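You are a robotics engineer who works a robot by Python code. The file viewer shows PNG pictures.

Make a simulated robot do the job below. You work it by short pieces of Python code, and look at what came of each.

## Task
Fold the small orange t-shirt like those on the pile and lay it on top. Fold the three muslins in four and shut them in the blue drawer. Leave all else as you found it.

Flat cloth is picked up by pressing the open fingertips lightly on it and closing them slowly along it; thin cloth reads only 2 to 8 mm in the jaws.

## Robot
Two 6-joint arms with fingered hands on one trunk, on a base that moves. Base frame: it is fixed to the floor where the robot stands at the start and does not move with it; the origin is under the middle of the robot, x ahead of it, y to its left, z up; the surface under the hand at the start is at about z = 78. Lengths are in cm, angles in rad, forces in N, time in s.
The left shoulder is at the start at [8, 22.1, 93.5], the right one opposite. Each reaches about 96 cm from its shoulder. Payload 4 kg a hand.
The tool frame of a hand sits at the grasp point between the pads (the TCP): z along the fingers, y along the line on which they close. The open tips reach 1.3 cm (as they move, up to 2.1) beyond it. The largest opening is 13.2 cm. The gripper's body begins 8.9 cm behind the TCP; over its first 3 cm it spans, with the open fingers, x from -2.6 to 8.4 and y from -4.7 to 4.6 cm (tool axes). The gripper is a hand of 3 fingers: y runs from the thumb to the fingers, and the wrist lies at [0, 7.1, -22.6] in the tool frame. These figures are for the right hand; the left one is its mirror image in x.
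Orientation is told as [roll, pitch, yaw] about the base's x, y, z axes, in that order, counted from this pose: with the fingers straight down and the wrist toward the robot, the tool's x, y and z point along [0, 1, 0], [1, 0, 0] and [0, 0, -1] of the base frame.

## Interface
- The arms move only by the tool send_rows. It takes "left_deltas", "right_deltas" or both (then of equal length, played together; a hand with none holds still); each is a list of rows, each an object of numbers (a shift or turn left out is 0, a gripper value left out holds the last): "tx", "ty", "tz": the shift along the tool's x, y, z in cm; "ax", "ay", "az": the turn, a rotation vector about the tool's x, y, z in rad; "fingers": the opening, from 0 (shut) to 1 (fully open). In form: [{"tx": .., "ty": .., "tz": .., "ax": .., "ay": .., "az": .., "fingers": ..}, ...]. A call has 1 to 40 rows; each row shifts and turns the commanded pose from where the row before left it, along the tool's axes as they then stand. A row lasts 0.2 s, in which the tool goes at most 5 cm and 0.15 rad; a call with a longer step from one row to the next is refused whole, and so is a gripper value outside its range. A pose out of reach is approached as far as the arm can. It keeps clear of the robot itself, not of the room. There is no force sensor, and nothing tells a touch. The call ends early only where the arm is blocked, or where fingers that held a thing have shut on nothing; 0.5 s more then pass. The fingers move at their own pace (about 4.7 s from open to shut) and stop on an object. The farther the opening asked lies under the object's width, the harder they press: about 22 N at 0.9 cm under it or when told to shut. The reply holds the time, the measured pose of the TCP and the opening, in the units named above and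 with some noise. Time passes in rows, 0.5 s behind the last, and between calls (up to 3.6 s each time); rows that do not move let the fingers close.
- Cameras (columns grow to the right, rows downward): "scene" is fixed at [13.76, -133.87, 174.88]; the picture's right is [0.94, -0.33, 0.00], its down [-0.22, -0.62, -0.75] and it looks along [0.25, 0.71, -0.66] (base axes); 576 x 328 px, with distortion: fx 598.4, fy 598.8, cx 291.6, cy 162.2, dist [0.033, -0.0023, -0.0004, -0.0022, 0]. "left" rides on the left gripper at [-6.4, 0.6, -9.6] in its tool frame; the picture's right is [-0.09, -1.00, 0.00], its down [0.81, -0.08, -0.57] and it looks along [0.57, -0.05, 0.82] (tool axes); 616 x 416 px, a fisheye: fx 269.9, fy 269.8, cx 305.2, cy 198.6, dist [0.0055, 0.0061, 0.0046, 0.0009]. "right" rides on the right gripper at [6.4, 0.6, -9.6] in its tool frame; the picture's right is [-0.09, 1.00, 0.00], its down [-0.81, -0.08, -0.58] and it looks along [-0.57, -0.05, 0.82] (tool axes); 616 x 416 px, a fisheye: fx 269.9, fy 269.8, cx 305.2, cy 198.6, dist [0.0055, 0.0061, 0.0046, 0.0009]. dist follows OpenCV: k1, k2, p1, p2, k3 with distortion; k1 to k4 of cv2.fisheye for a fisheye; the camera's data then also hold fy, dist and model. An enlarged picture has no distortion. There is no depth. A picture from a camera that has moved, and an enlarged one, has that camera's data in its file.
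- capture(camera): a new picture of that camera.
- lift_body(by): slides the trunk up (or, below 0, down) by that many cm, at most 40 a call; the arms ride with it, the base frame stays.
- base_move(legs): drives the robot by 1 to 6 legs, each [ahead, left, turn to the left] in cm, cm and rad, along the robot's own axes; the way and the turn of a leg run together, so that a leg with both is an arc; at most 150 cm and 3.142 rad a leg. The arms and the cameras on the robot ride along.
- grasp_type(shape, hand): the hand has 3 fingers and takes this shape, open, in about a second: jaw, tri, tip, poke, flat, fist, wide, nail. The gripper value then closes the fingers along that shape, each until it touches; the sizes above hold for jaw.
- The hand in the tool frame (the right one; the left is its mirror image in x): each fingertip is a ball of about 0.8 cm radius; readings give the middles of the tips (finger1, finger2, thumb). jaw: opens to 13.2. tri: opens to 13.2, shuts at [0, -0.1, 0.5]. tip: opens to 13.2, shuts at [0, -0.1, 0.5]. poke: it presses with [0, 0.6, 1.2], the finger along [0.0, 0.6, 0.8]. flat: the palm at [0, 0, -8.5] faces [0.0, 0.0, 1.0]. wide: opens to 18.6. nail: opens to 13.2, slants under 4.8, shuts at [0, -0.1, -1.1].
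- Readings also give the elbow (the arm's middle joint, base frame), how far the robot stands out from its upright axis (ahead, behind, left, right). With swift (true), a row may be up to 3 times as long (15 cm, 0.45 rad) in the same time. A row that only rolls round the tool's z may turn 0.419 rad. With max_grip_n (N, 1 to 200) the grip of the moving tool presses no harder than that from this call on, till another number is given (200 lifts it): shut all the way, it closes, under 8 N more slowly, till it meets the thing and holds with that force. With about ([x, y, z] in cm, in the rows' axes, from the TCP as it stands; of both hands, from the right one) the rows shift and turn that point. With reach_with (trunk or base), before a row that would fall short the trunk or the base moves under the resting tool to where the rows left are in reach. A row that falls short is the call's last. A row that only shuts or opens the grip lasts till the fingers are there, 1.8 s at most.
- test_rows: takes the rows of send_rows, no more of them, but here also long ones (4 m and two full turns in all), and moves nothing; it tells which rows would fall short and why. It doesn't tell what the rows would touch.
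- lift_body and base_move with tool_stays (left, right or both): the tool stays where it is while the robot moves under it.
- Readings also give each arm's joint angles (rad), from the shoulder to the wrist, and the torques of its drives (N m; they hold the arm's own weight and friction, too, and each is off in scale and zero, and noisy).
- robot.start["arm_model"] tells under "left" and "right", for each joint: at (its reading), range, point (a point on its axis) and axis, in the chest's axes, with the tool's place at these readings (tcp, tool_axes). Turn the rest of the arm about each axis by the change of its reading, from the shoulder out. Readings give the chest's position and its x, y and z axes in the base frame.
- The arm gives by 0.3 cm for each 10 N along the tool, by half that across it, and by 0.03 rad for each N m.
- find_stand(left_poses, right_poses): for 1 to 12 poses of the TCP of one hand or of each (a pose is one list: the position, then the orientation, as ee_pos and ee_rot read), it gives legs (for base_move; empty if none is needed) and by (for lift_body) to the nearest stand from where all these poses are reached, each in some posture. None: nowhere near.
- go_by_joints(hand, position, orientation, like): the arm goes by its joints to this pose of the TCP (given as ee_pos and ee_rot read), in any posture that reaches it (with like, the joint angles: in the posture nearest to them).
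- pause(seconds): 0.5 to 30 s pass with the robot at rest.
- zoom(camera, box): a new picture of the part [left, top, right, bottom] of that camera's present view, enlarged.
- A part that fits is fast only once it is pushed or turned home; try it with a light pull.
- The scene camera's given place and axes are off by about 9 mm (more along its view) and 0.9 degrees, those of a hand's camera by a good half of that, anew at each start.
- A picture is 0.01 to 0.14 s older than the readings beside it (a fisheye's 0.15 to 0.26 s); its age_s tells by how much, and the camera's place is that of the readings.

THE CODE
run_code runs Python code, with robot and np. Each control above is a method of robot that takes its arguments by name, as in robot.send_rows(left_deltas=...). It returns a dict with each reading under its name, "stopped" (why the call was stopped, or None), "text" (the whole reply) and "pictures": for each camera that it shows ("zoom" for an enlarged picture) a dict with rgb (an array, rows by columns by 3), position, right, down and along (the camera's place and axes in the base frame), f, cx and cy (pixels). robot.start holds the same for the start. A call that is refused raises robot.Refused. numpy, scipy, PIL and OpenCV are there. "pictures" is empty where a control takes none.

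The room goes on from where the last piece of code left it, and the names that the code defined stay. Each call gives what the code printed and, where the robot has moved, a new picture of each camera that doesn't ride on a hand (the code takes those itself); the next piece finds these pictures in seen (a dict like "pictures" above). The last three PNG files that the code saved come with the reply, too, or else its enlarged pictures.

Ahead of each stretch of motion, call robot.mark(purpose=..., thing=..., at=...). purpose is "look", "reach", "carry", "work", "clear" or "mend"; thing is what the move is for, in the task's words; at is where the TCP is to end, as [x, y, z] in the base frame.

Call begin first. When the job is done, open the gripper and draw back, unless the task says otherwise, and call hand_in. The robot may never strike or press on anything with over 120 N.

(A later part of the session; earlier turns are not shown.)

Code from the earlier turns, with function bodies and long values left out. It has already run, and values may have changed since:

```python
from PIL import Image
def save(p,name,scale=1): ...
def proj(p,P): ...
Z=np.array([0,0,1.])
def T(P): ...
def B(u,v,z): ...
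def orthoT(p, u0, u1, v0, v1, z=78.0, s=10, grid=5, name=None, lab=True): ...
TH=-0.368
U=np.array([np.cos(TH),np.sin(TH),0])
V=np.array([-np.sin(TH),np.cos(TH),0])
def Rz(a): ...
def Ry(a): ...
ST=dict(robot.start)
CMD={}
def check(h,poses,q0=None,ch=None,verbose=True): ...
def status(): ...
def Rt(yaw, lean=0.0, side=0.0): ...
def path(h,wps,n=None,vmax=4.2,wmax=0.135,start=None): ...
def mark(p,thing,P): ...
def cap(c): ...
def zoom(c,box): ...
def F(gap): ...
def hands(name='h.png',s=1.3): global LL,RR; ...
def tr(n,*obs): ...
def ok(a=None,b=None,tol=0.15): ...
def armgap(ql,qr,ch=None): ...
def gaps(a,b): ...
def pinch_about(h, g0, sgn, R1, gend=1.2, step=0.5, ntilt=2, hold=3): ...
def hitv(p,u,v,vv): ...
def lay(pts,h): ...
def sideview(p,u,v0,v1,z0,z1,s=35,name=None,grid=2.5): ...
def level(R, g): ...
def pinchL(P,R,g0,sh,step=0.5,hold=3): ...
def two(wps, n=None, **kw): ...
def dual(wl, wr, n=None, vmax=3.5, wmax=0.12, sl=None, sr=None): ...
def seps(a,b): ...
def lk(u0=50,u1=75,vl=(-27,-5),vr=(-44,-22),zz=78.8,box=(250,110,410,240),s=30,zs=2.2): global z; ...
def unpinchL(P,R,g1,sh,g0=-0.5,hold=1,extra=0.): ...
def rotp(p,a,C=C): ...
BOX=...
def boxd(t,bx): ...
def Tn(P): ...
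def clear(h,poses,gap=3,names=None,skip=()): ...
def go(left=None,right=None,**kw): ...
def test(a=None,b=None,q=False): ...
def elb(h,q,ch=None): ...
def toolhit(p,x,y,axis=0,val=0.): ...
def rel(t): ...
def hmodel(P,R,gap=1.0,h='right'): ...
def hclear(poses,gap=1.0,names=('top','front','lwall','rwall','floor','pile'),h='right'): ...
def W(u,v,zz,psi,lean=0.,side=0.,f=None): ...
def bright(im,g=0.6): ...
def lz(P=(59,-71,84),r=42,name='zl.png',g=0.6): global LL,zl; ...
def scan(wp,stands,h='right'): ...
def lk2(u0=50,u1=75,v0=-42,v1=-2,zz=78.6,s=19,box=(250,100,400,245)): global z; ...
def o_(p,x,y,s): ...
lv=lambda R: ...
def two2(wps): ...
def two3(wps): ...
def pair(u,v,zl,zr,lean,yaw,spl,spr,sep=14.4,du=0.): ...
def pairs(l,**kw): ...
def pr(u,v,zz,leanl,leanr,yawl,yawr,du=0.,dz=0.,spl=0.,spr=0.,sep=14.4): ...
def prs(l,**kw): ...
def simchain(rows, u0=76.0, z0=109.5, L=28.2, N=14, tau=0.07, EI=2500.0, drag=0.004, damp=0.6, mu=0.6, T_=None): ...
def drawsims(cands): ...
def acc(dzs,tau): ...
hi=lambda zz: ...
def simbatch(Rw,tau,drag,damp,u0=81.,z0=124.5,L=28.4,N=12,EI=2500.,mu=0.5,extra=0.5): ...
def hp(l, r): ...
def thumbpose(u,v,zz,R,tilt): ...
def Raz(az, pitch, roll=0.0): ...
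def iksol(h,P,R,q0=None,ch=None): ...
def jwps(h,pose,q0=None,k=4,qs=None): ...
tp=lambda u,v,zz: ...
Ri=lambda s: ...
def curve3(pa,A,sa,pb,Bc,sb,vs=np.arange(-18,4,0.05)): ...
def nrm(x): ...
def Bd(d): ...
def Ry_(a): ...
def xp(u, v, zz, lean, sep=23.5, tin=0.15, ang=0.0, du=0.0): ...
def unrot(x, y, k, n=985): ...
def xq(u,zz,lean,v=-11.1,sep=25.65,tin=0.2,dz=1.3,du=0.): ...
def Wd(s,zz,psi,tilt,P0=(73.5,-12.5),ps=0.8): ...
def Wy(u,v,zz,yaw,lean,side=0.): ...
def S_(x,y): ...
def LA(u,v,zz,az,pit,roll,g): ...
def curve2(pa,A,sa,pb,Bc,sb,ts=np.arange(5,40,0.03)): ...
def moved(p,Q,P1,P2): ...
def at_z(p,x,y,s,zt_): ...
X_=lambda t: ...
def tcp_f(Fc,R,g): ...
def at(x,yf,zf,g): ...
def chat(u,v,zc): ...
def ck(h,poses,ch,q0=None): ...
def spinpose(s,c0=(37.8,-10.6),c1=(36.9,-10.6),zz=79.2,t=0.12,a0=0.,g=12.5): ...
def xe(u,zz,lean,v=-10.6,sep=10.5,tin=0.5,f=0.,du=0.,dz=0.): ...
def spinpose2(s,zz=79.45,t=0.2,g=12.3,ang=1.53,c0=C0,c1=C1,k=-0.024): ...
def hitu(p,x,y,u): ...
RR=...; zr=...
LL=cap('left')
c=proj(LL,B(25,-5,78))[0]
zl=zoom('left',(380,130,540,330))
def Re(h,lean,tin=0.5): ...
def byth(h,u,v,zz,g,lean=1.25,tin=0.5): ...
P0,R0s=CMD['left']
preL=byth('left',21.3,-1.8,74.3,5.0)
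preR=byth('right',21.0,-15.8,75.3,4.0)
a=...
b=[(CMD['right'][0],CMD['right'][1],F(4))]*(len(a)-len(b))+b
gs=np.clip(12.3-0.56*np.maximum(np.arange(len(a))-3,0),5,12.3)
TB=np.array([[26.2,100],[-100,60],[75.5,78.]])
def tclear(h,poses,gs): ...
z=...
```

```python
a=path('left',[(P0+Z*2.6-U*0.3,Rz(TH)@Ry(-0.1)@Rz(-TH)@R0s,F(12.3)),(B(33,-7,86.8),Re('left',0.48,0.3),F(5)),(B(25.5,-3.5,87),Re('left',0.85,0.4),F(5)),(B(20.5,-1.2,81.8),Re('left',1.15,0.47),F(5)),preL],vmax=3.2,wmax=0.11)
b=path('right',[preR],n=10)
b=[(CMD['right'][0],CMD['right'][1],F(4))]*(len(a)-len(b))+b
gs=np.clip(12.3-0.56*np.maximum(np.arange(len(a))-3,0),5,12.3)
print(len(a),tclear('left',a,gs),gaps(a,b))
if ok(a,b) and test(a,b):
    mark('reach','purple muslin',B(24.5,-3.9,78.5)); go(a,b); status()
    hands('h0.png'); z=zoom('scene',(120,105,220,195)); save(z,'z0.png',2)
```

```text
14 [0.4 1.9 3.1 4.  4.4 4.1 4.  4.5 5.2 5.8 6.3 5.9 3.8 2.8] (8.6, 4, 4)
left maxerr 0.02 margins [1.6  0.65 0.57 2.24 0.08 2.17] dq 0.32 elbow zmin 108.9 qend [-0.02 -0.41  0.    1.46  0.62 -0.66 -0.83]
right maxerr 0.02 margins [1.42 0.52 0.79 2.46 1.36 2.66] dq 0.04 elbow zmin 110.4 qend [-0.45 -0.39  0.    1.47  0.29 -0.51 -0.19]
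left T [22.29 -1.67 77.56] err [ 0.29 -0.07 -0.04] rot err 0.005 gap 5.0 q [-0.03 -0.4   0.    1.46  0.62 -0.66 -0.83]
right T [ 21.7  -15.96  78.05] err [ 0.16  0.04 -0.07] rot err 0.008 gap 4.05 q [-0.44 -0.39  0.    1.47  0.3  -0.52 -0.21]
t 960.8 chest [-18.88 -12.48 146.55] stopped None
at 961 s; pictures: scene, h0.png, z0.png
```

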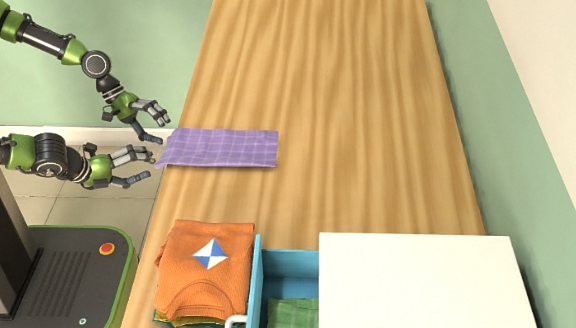

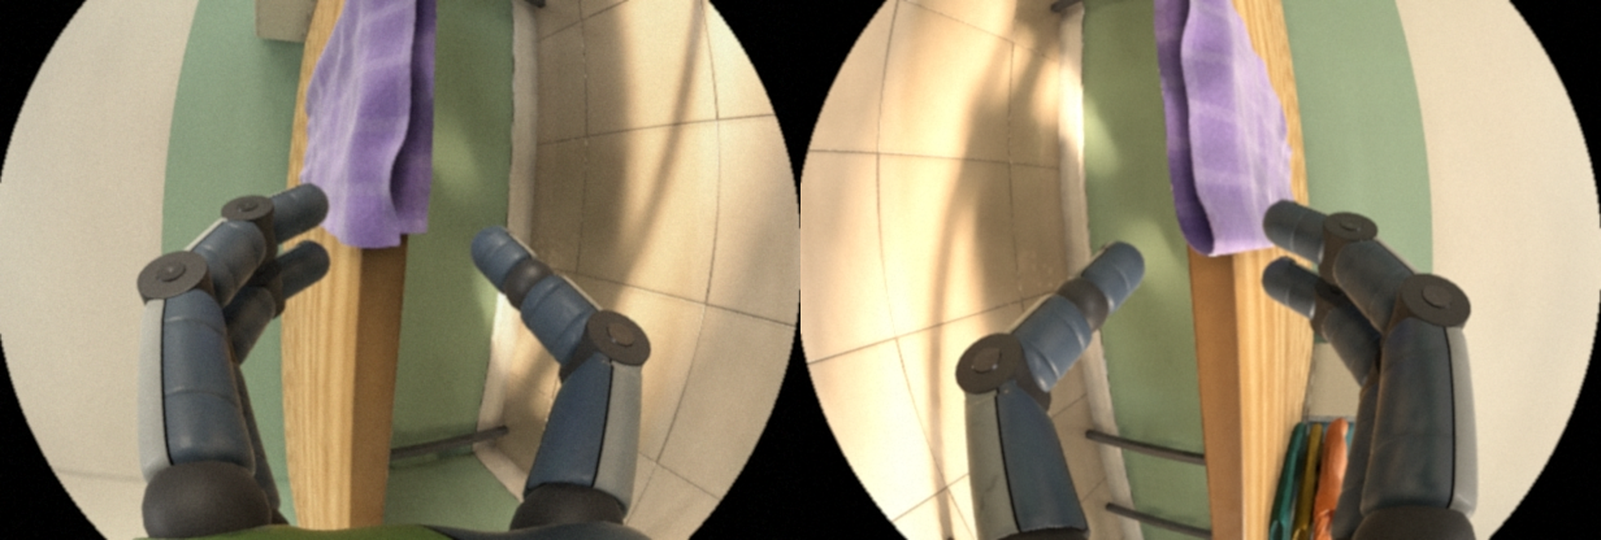

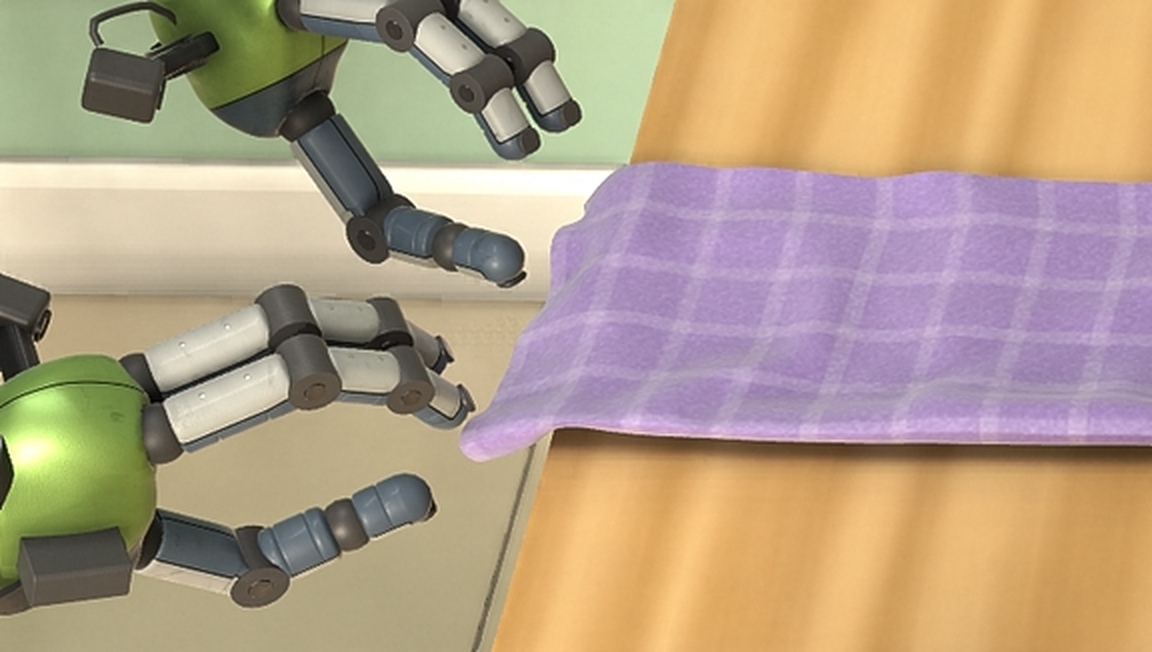

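```python
tr('bot corner',o_(zr,456,146,2),o_(LL,427,232,1.3))
tr('top corner',o_(zr,515,78,2),o_(LL,401,246,1.3))
tr('table edge at left edge',o_(zr,638,72,2),o_(LL,362,249,1.3))
tr('fold corner',o_(zr,650,958,2),o_(RR,1210-801,256,1.3))
for xy in ((362,260),(354,400),(406,240),(398,350)):
    o=o_(LL,*xy,1.3); print(xy,[np.round(hitu(*o,u),1) for u in (26.0,26.5)])
for xy in ((1233,260),(1238,400),(1189,260)):
    o=o_(RR,xy[0]-801,xy[1],1.3); print(xy,[np.round(hitu(*o,u),1) for u in (26.0,26.5)])
print(T(LL['position']),T(RR['position']))
```

```text
bot corner [25.09 -2.12 75.06] [0.11 0.11]
top corner [25.22 -1.46 76.2 ] [0.07 0.07]
table edge at left edge [26.59 -1.14 77.63] [0.06 0.06]
fold corner [ 23.65 -15.83  77.59] [0.06 0.06]
(362, 260) [array([26. , -0.8, 77.7]), array([26.5, -0.7, 77.6])]
(354, 400) [array([26. ,  6. , 77.9]), array([26.5,  6.3, 77.7])]
(406, 240) [array([26. , -1.6, 75.7]), array([26.5, -1.6, 75.5])]
(398, 350) [array([26. ,  3.4, 75.8]), array([26.5,  3.6, 75.6])]
(1233, 260) [array([ 26. , -16.3,  77.9]), array([ 26.5, -16.4,  77.8])]
(1238, 400) [array([ 26. , -23.2,  77.6]), array([ 26.5, -23.5,  77.5])]
(1189, 260) [array([ 26. , -16.2,  75.7]), array([ 26.5, -16.3,  75.5])]
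[11.67 -2.57 81.8 ] [ 11.1  -14.42  82.13]
at 961 s; pictures: none, as the robot has not moved
```

```python
cl=np.array([0.27,-0.05,-0.05]); cr=np.array([0.17,0.03,-0.07])
tl=[(22.3,-2.6,73.9,5.6),(24.2,-3.6,73.6,5.6),(25.4,-3.9,73.7,5.6),(25.4,-3.9,74.4,5.6),(24.7,-3.9,75.0,5.2),(24.15,-3.9,75.9,4.7),(23.9,-3.9,76.9,4.2),(24.3,-3.9,77.6,3.7),(24.9,-3.9,77.9,3.2),(25.0,-3.9,77.9,3.0)]
trr=[(21.8,-15.2,75.1,4.5),(23.3,-14.2,74.9,4.5),(24.6,-13.7,74.9,4.5),(24.9,-13.6,75.4,4.5),(24.8,-13.6,75.9,4.5),(24.6,-13.6,76.5,4.2),(24.6,-13.6,77.1,3.8),(24.7,-13.6,77.6,3.4),(24.9,-13.6,77.9,3.0),(25.0,-13.6,77.9,3.0)]
a=[byth('left',u-cl[0],v-cl[1],zz-cl[2],g) for u,v,zz,g in tl]
b=[byth('right',u-cr[0],v-cr[1],zz-cr[2],g) for u,v,zz,g in trr]
print(tclear('left',a,[t[3] for t in tl]),tclear('right',b,[t[3] for t in trr]),gaps(a,b))
if ok(a,b) and test(a,b):
    go(a,b); status()
    hands('h0.png'); z=zoom('scene',(120,105,220,195)); save(z,'z0.png',2)
```

```text
[2.  1.4 1.1 0.5 0.8 1.3 1.6 1.2 0.6 0.5] [2.5 1.7 0.8 0.5 0.6 0.8 0.8 0.7 0.5 0.4] (4.3, 4, 4)
left maxerr 0.02 margins [1.73 0.76 1.02 2.27 1.3  2.23] dq 0.06 elbow zmin 109.7 qend [-0.13 -0.37  0.    1.54  0.5  -0.7  -0.62]
right maxerr 0.02 margins [1.4  0.78 1.07 2.58 1.41 2.83] dq 0.05 elbow zmin 109.6 qend [-0.46 -0.32  0.    1.5   0.24 -0.6  -0.12]
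left T [25.38 -3.73 80.2 ] err [ 0.26 -0.08 -0.1 ] rot err 0.007 gap 2.89 q [-0.13 -0.37  0.    1.53  0.5  -0.71 -0.61]
right T [ 25.4  -13.85  80.21] err [ 0.18 -0.02 -0.11] rot err 0.009 gap 2.99 q [-0.46 -0.32  0.    1.5   0.25 -0.61 -0.14]
t 963.3 chest [-18.86 -12.47 146.55] stopped None
at 963 s; pictures: scene, h0.png, z0.png
```

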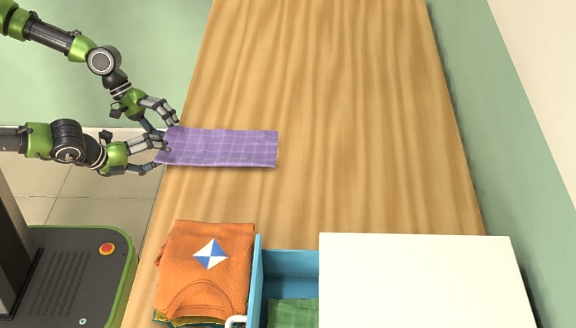

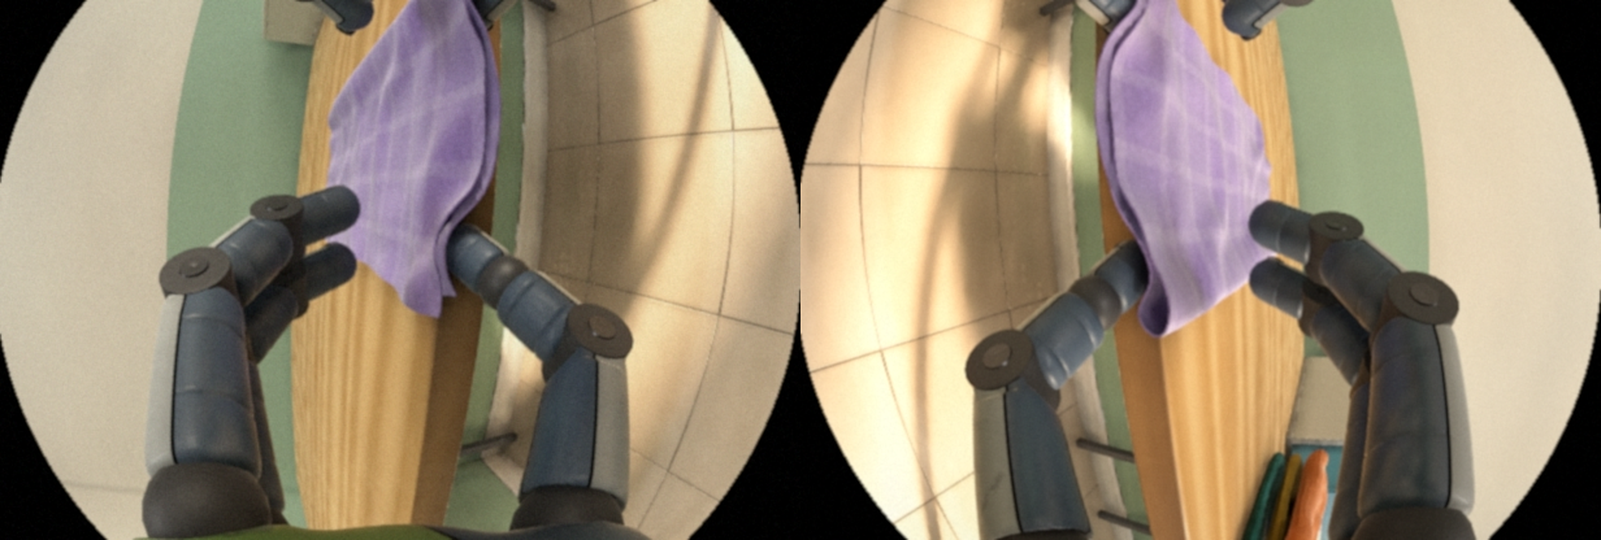

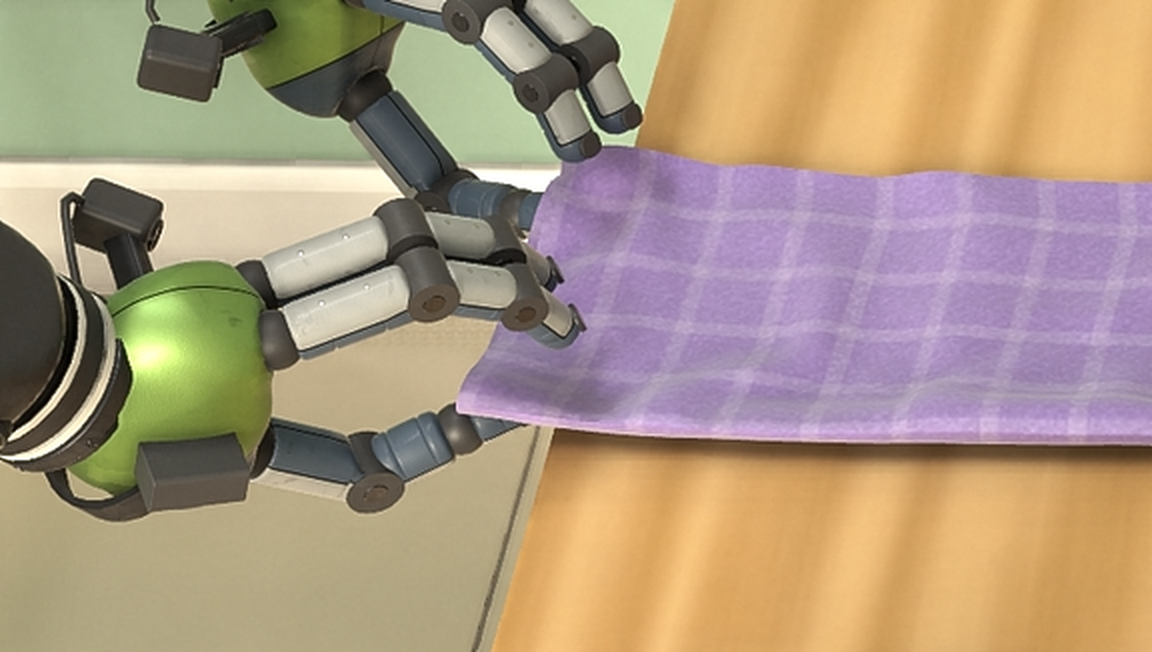

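```python
l1=byth('left',25.1-cl[0],-3.85,78.55-cl[2],3.0); l2=byth('left',25.55-cl[0],-3.85,78.85-cl[2],3.0)
r1=byth('right',25.0-cr[0],-13.65,78.5-cr[2],3.0); r2=byth('right',25.05-cr[0],-13.65,78.8-cr[2],3.0)
a=[l1,l2]+pinchL(l2[0],l2[1],3.0,-1); b=[r1,r2]+pinchL(r2[0],r2[1],3.0,-1)
gs=[3,3,2.5,2,1.5,1,0.4,0,-0.6,-1,-1,-1][:len(a)]
print(len(a),tclear('left',a,gs),tclear('right',b,gs),gaps(a,b))
if ok(a,b) and test(a,b):
    go(a,b); status()
    hands('h0.png'); z=zoom('scene',(130,105,290,195)); save(z,'z0.png',2.4)
    print(ST['left_fingertips'],ST['right_fingertips'])
```

```text
11 [0.5 0.3 0.2 0.2 0.2 0.2 0.2 0.3 0.4 0.6 0.6] [0.5 0.6 0.5 0.5 0.5 0.5 0.5 0.5 0.7 0.8 0.8] (4.3, 4, 4)
left maxerr 0.02 margins [1.74 0.77 1.   2.27 1.28 2.29] dq 0.04 elbow zmin 110.2 qend [-0.12 -0.37  0.    1.48  0.59 -0.62 -0.71]
right maxerr 0.01 margins [1.39 0.82 1.03 2.6  1.38 2.87] dq 0.05 elbow zmin 109.8 qend [-0.48 -0.32  0.    1.45  0.26 -0.49 -0.13]
left T [25.44 -3.73 79.73] err [ 0.25 -0.08 -0.09] rot err 0.007 gap 0.0 q [-0.12 -0.36  0.    1.48  0.58 -0.63 -0.7 ]
right T [ 24.97 -13.87  79.68] err [ 0.18 -0.02 -0.11] rot err 0.009 gap 0.0 q [-0.48 -0.32  0.    1.45  0.26 -0.5  -0.14]
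t 966.0 chest [-18.86 -12.47 146.55] stopped None
[[-1.21, 0.48, 0.55], [1.16, 0.41, 0.58], [0.06, -0.64, 0.42]] [[1.21, 0.47, 0.61], [-1.13, 0.38, 0.58], [-0.01, -0.73, 0.53]]
at 967 s; pictures: scene, h0.png, z0.png
```

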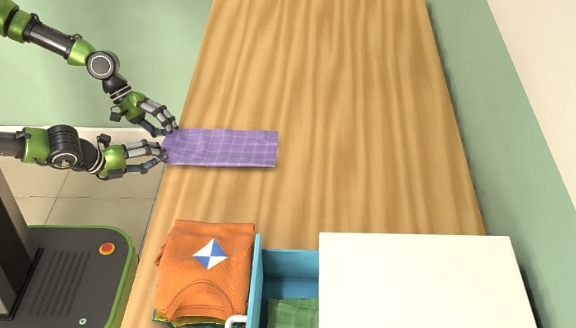

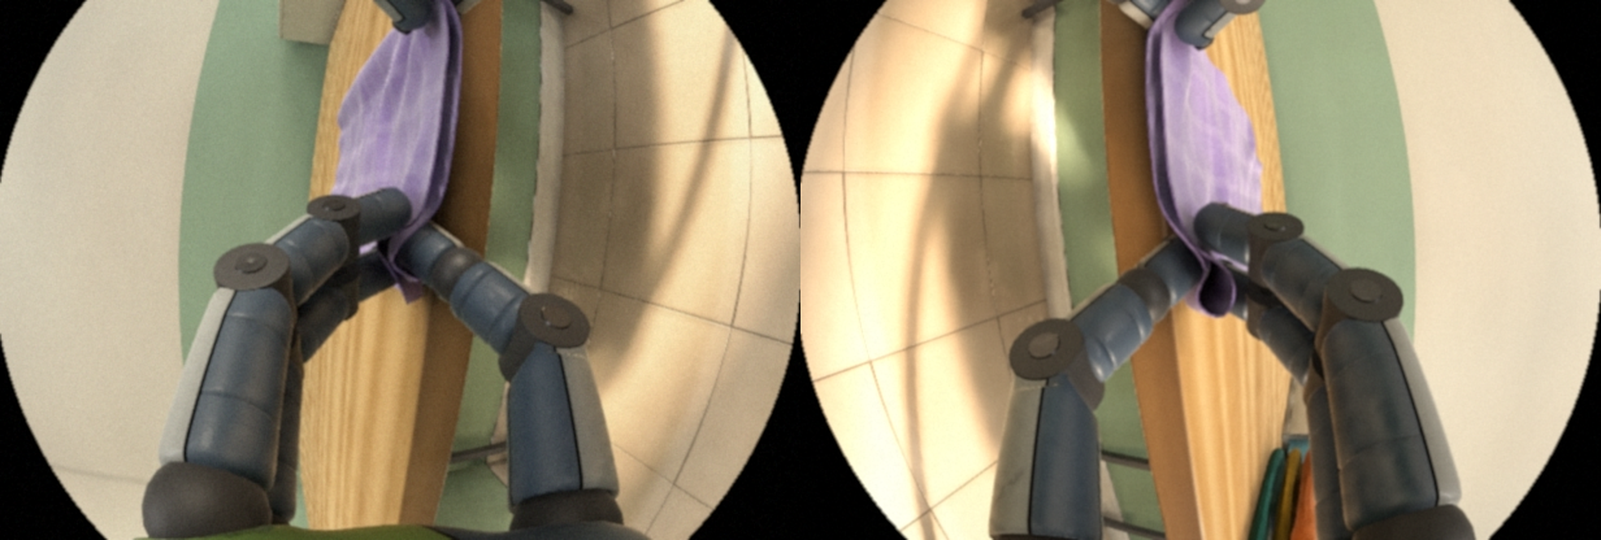

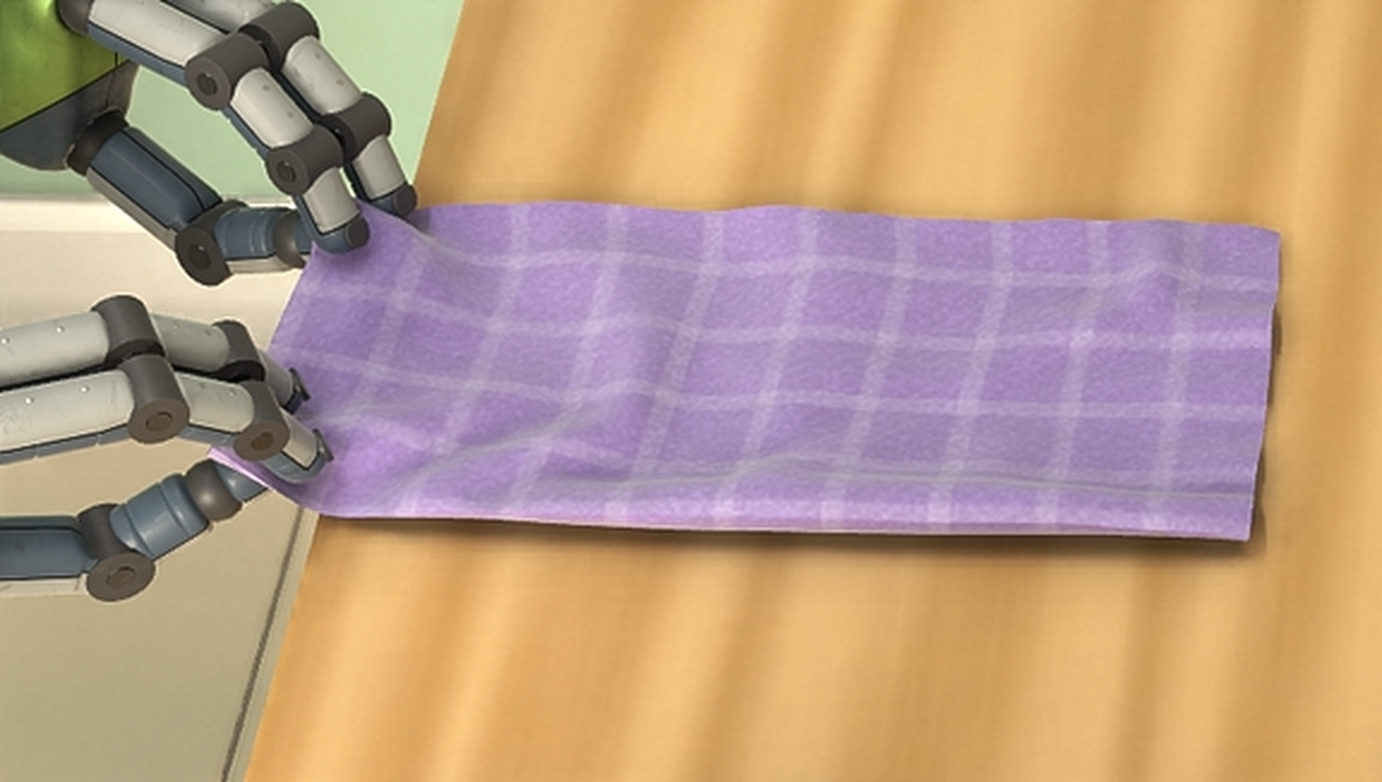

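```python
def xf(u,zz,lean,v=-8.75,sep=10.15,tin=0.5,du=0.,dz=0.,dl=0.):
    # pair at the strip's end; dl: left leads along the fingers
    out=[]
    for h,sg in (('left',1),('right',-1)):
        R=lv(Re(h,lean,tin)); d=Rt(0,lean)[:,2]
        out.append((B(u+sg*du/2,v+sg*sep/2,zz+sg*dz/2)+d*sg*dl/2,R,0.))
    return tuple(out)
print(T(CMD['left'][0]),T(CMD['right'][0]))
wp=[xf(23.8,82.3,1.2,du=0.35),xf(21.8,87.3,1.08,du=0.3),xf(20.2,91.6,0.97,du=0.25)]
a,b=prs(wp,vmax=2.4)
print(len(a),gaps(a,b),min(elb('left',q) for q in check('left',a,verbose=False)[0]))
if ok(a,b) and test(a,b):
    mark('work','purple muslin',B(35.2,-13.8,80.8)); go(a,b); status()
    hands('h0.png'); z=zoom('scene',(110,75,270,195)); save(z,'z0.png',2.4)
    Image.fromarray(orthoT(z,20,50,-22,4,z=78.4,s=24,grid=2.5)).save('o1.png')
```

```text
[25.2  -3.65 79.82] [ 24.8  -13.85  79.79]
8 (4.3, 4, 4) 13.198196169286886
left maxerr 0.01 margins [1.74 0.62 0.48 2.29 0.75 2.32] dq 0.11 elbow zmin 110.3 qend [-0.13 -0.53  0.    2.08  0.38 -1.26 -0.3 ]
right maxerr 0.01 margins [1.37 0.67 0.52 2.61 0.84 2.88] dq 0.12 elbow zmin 109.9 qend [-0.5  -0.48  0.    2.05  0.25 -1.17  0.08]
left T [20.53 -3.78 91.55] err [ 0.21 -0.1  -0.05] rot err 0.006 gap 0.0 q [-0.13 -0.53  0.    2.08  0.38 -1.27 -0.3 ]
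right T [ 20.26 -13.93  91.5 ] err [ 0.18 -0.1  -0.1 ] rot err 0.003 gap 0.0 q [-0.5  -0.48  0.    2.05  0.24 -1.17  0.08]
t 969.7 chest [-18.91 -12.48 146.54] stopped None
at 970 s; pictures: scene, h0.png, z0.png, o1.png
```

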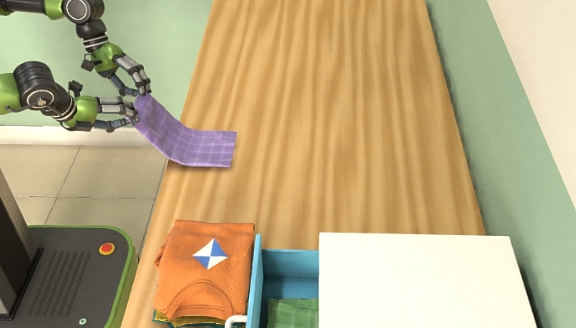

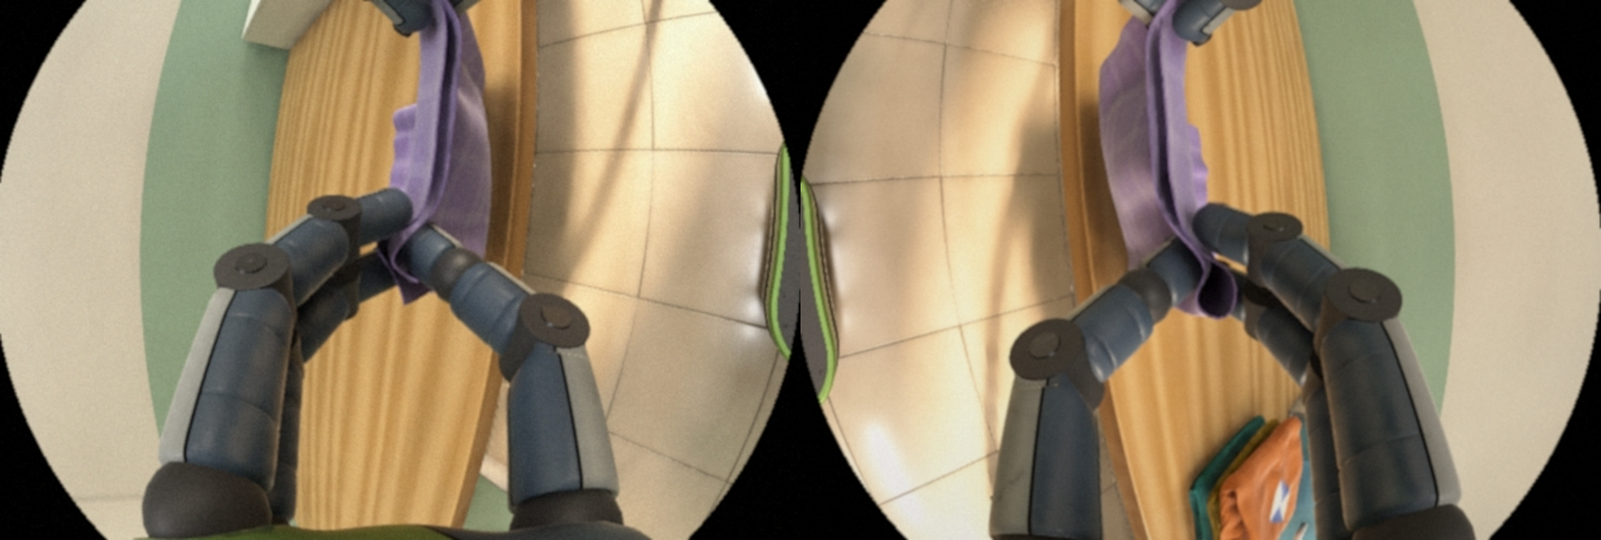

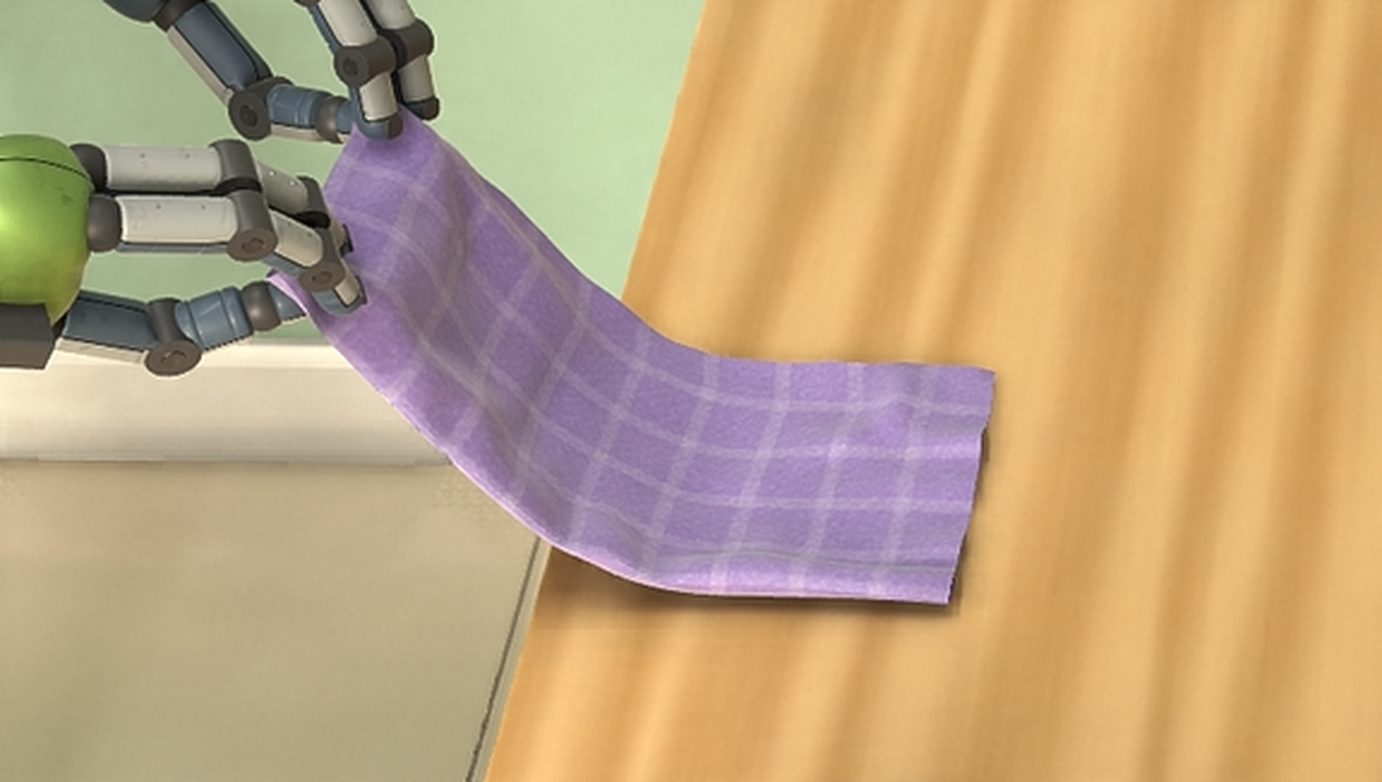

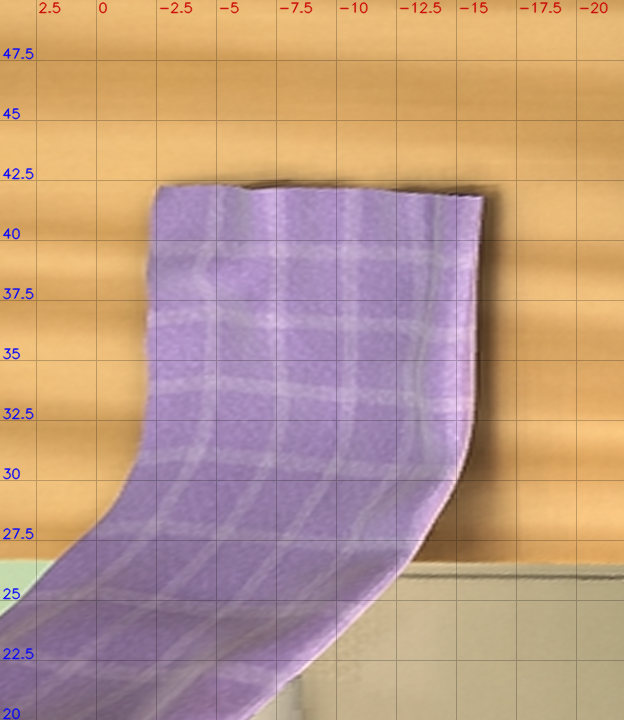

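```python
wp=[xf(18,91.9,0.99,du=0.25),xf(16.3,92.3,1.0,du=0.25)]
a1,b1=prs(wp,vmax=2.0)
wp2=[xf(19.5,93.6,0.93,du=0.25),xf(24,94,0.82,v=-8.85,du=0.25),xf(29,92.3,0.63,v=-8.95,du=0.25),xf(32.5,89,0.44,v=-9.05,du=0.25),xf(34.3,85.5,0.28,v=-9.1,du=0.25)]
a2,b2=dual([p[0] for p in wp2],[p[1] for p in wp2],vmax=2.6,sl=a1[-1][:2],sr=b1[-1][:2])
a=a1+a2; b=b1+b2
print(len(a),gaps(a,b),min(elb('left',q) for q in check('left',a,verbose=False)[0]),min(elb('right',q) for q in check('right',b,verbose=False)[0]))
if ok(a,b) and test(a,b):
    go(a,b); status()
    hands('h0.png'); z=zoom('scene',(130,85,270,195)); save(z,'z0.png',2.4)
    Image.fromarray(np.hstack([orthoT(p,20,45,-20,2,z=78.4,s=22,grid=2.5) for p in (z,LL,RR)])).save('o1.png')
```

```text
14 (4.3, 4, 4) 12.997854048121196 15.102428723272894
left maxerr 0.01 margins [1.7  0.5  0.4  2.42 0.08 2.7 ] dq 0.16 elbow zmin 108.9 qend [-0.06  0.21  0.    1.34  0.45 -1.93 -0.09]
right maxerr 0.02 margins [1.24 0.57 0.44 2.37 0.15 2.8 ] dq 0.16 elbow zmin 108.9 qend [-0.2   0.23  0.    1.32  0.49 -1.85  0.04]
left T [34.71 -4.1  85.42] err [ 0.28 -0.07 -0.08] rot err 0.006 gap 0.0 q [-0.06  0.21  0.    1.35  0.45 -1.93 -0.1 ]
right T [ 34.36 -14.19  85.38] err [ 0.18 -0.02 -0.12] rot err 0.004 gap 0.0 q [-0.2   0.22  0.    1.33  0.49 -1.86  0.04]
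t 972.9 chest [-18.62 -12.45 146.55] stopped None
at 973 s; pictures: scene, h0.png, z0.png, o1.png
```

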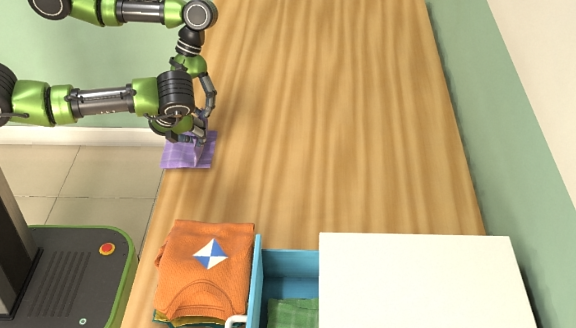

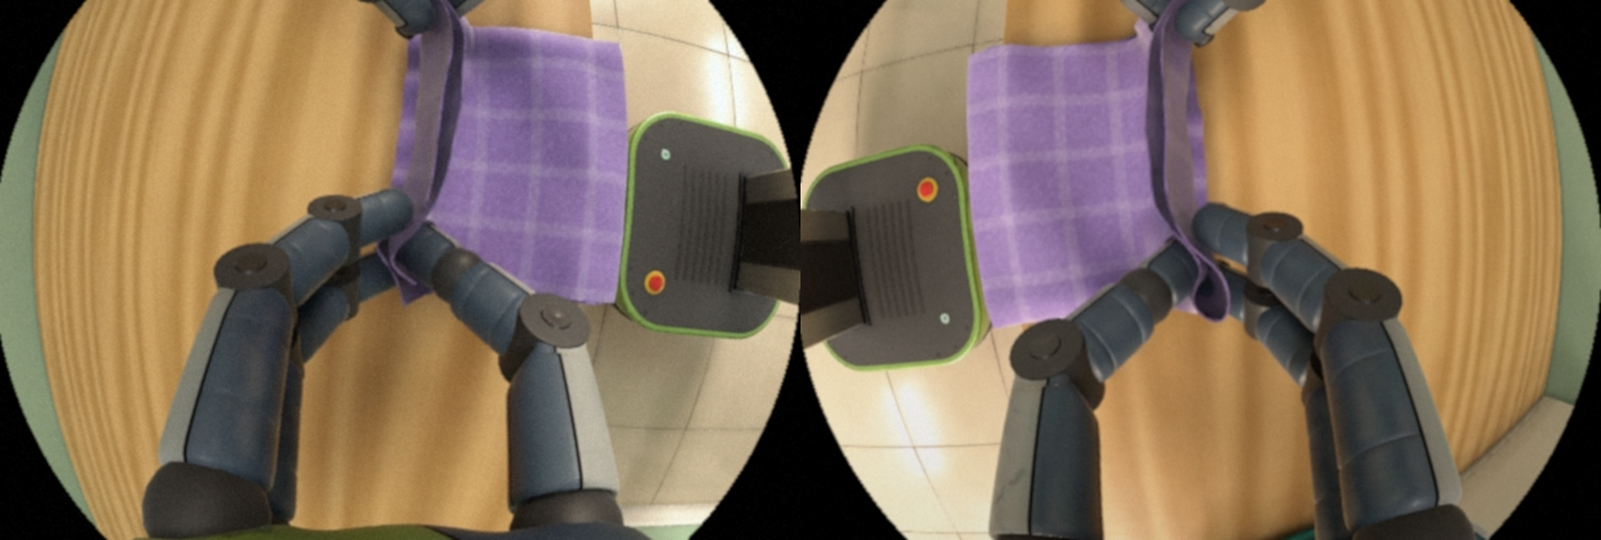

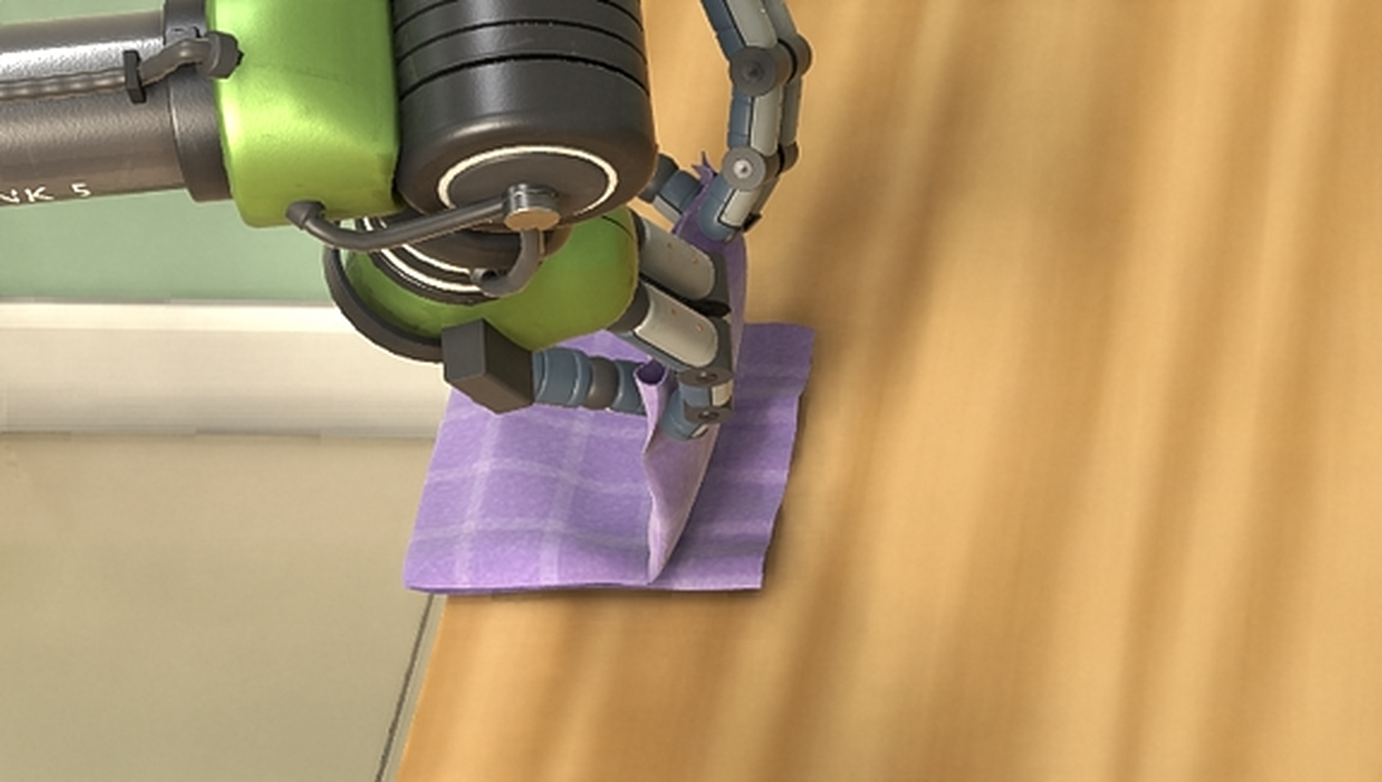

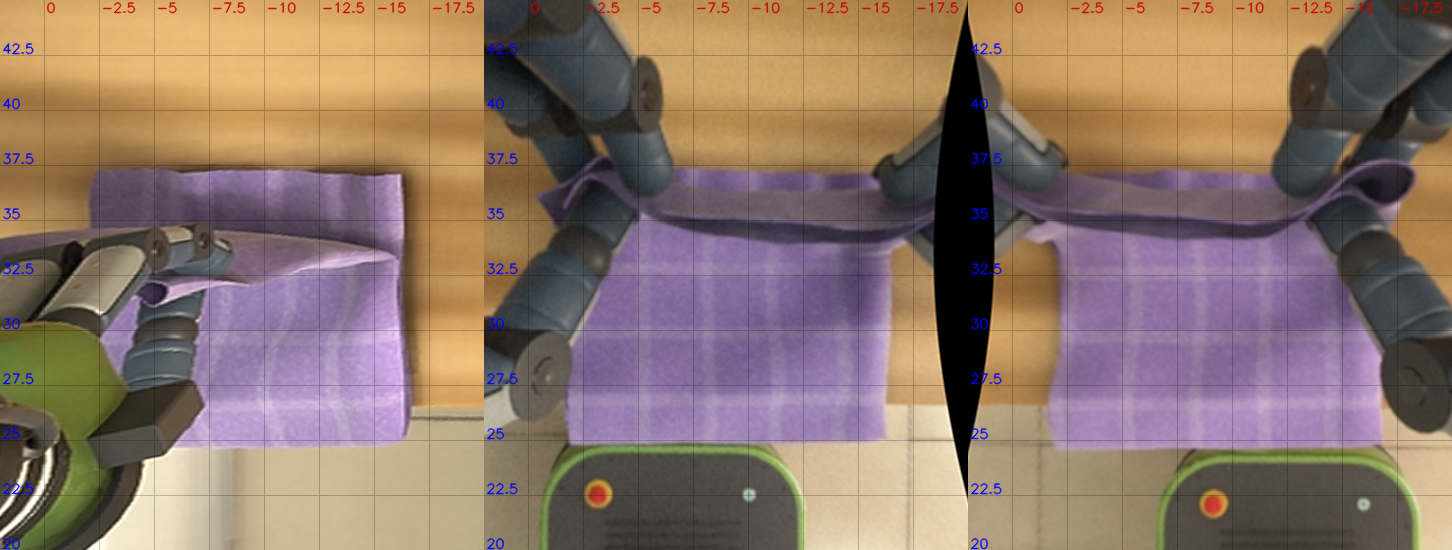

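```python
kw=dict(v=-9.1,du=0.2)
wp=[xf(32,88.8,0.45,**kw),xf(28,91.3,0.62,**kw),xf(23.5,92,0.76,**kw),xf(19.8,91.2,0.85,**kw),xf(19.7,88.6,0.82,**kw),xf(22.3,86.5,0.68,**kw),xf(26.0,86.0,0.52,**kw)]
a,b=prs(wp,vmax=2.4)
print(len(a),gaps(a,b),min(elb('left',q) for q in check('left',a,verbose=False)[0]),min(elb('right',q) for q in check('right',b,verbose=False)[0]))
if ok(a,b) and test(a,b):
    mark('mend','purple muslin',wp[-1][1][0]); go(a,b); status()
    hands('h0.png'); z=zoom('scene',(120,90,250,200)); save(z,'z0.png',2.4)
    Image.fromarray(np.hstack([orthoT(p,18,42,-20,2,z=78.4,s=22,grid=2.5) for p in (z,LL,RR)])).save('o1.png')
```

```text
14 (4.3, 4, 4) 13.095950484327117 15.092924136568492
left maxerr 0.02 margins [1.73 0.66 0.48 2.42 0.08 2.76] dq 0.15 elbow zmin 108.9 qend [-0.09 -0.16  0.    1.76  0.41 -1.74 -0.15]
right maxerr 0.02 margins [1.42 0.71 0.5  2.37 0.15 2.93] dq 0.15 elbow zmin 108.9 qend [-0.28 -0.13  0.    1.74  0.43 -1.66  0.03]
left T [26.37 -4.17 85.92] err [ 0.27 -0.15 -0.08] rot err 0.002 gap 0.0 q [-0.09 -0.15  0.    1.76  0.42 -1.74 -0.15]
right T [ 26.14 -14.2   85.89] err [ 0.24 -0.02 -0.11] rot err 0.002 gap 0.0 q [-0.28 -0.13  0.    1.73  0.43 -1.66  0.03]
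t 976.3 chest [-18.79 -12.47 146.55] stopped None
at 976 s; pictures: scene, h0.png, z0.png, o1.png
```

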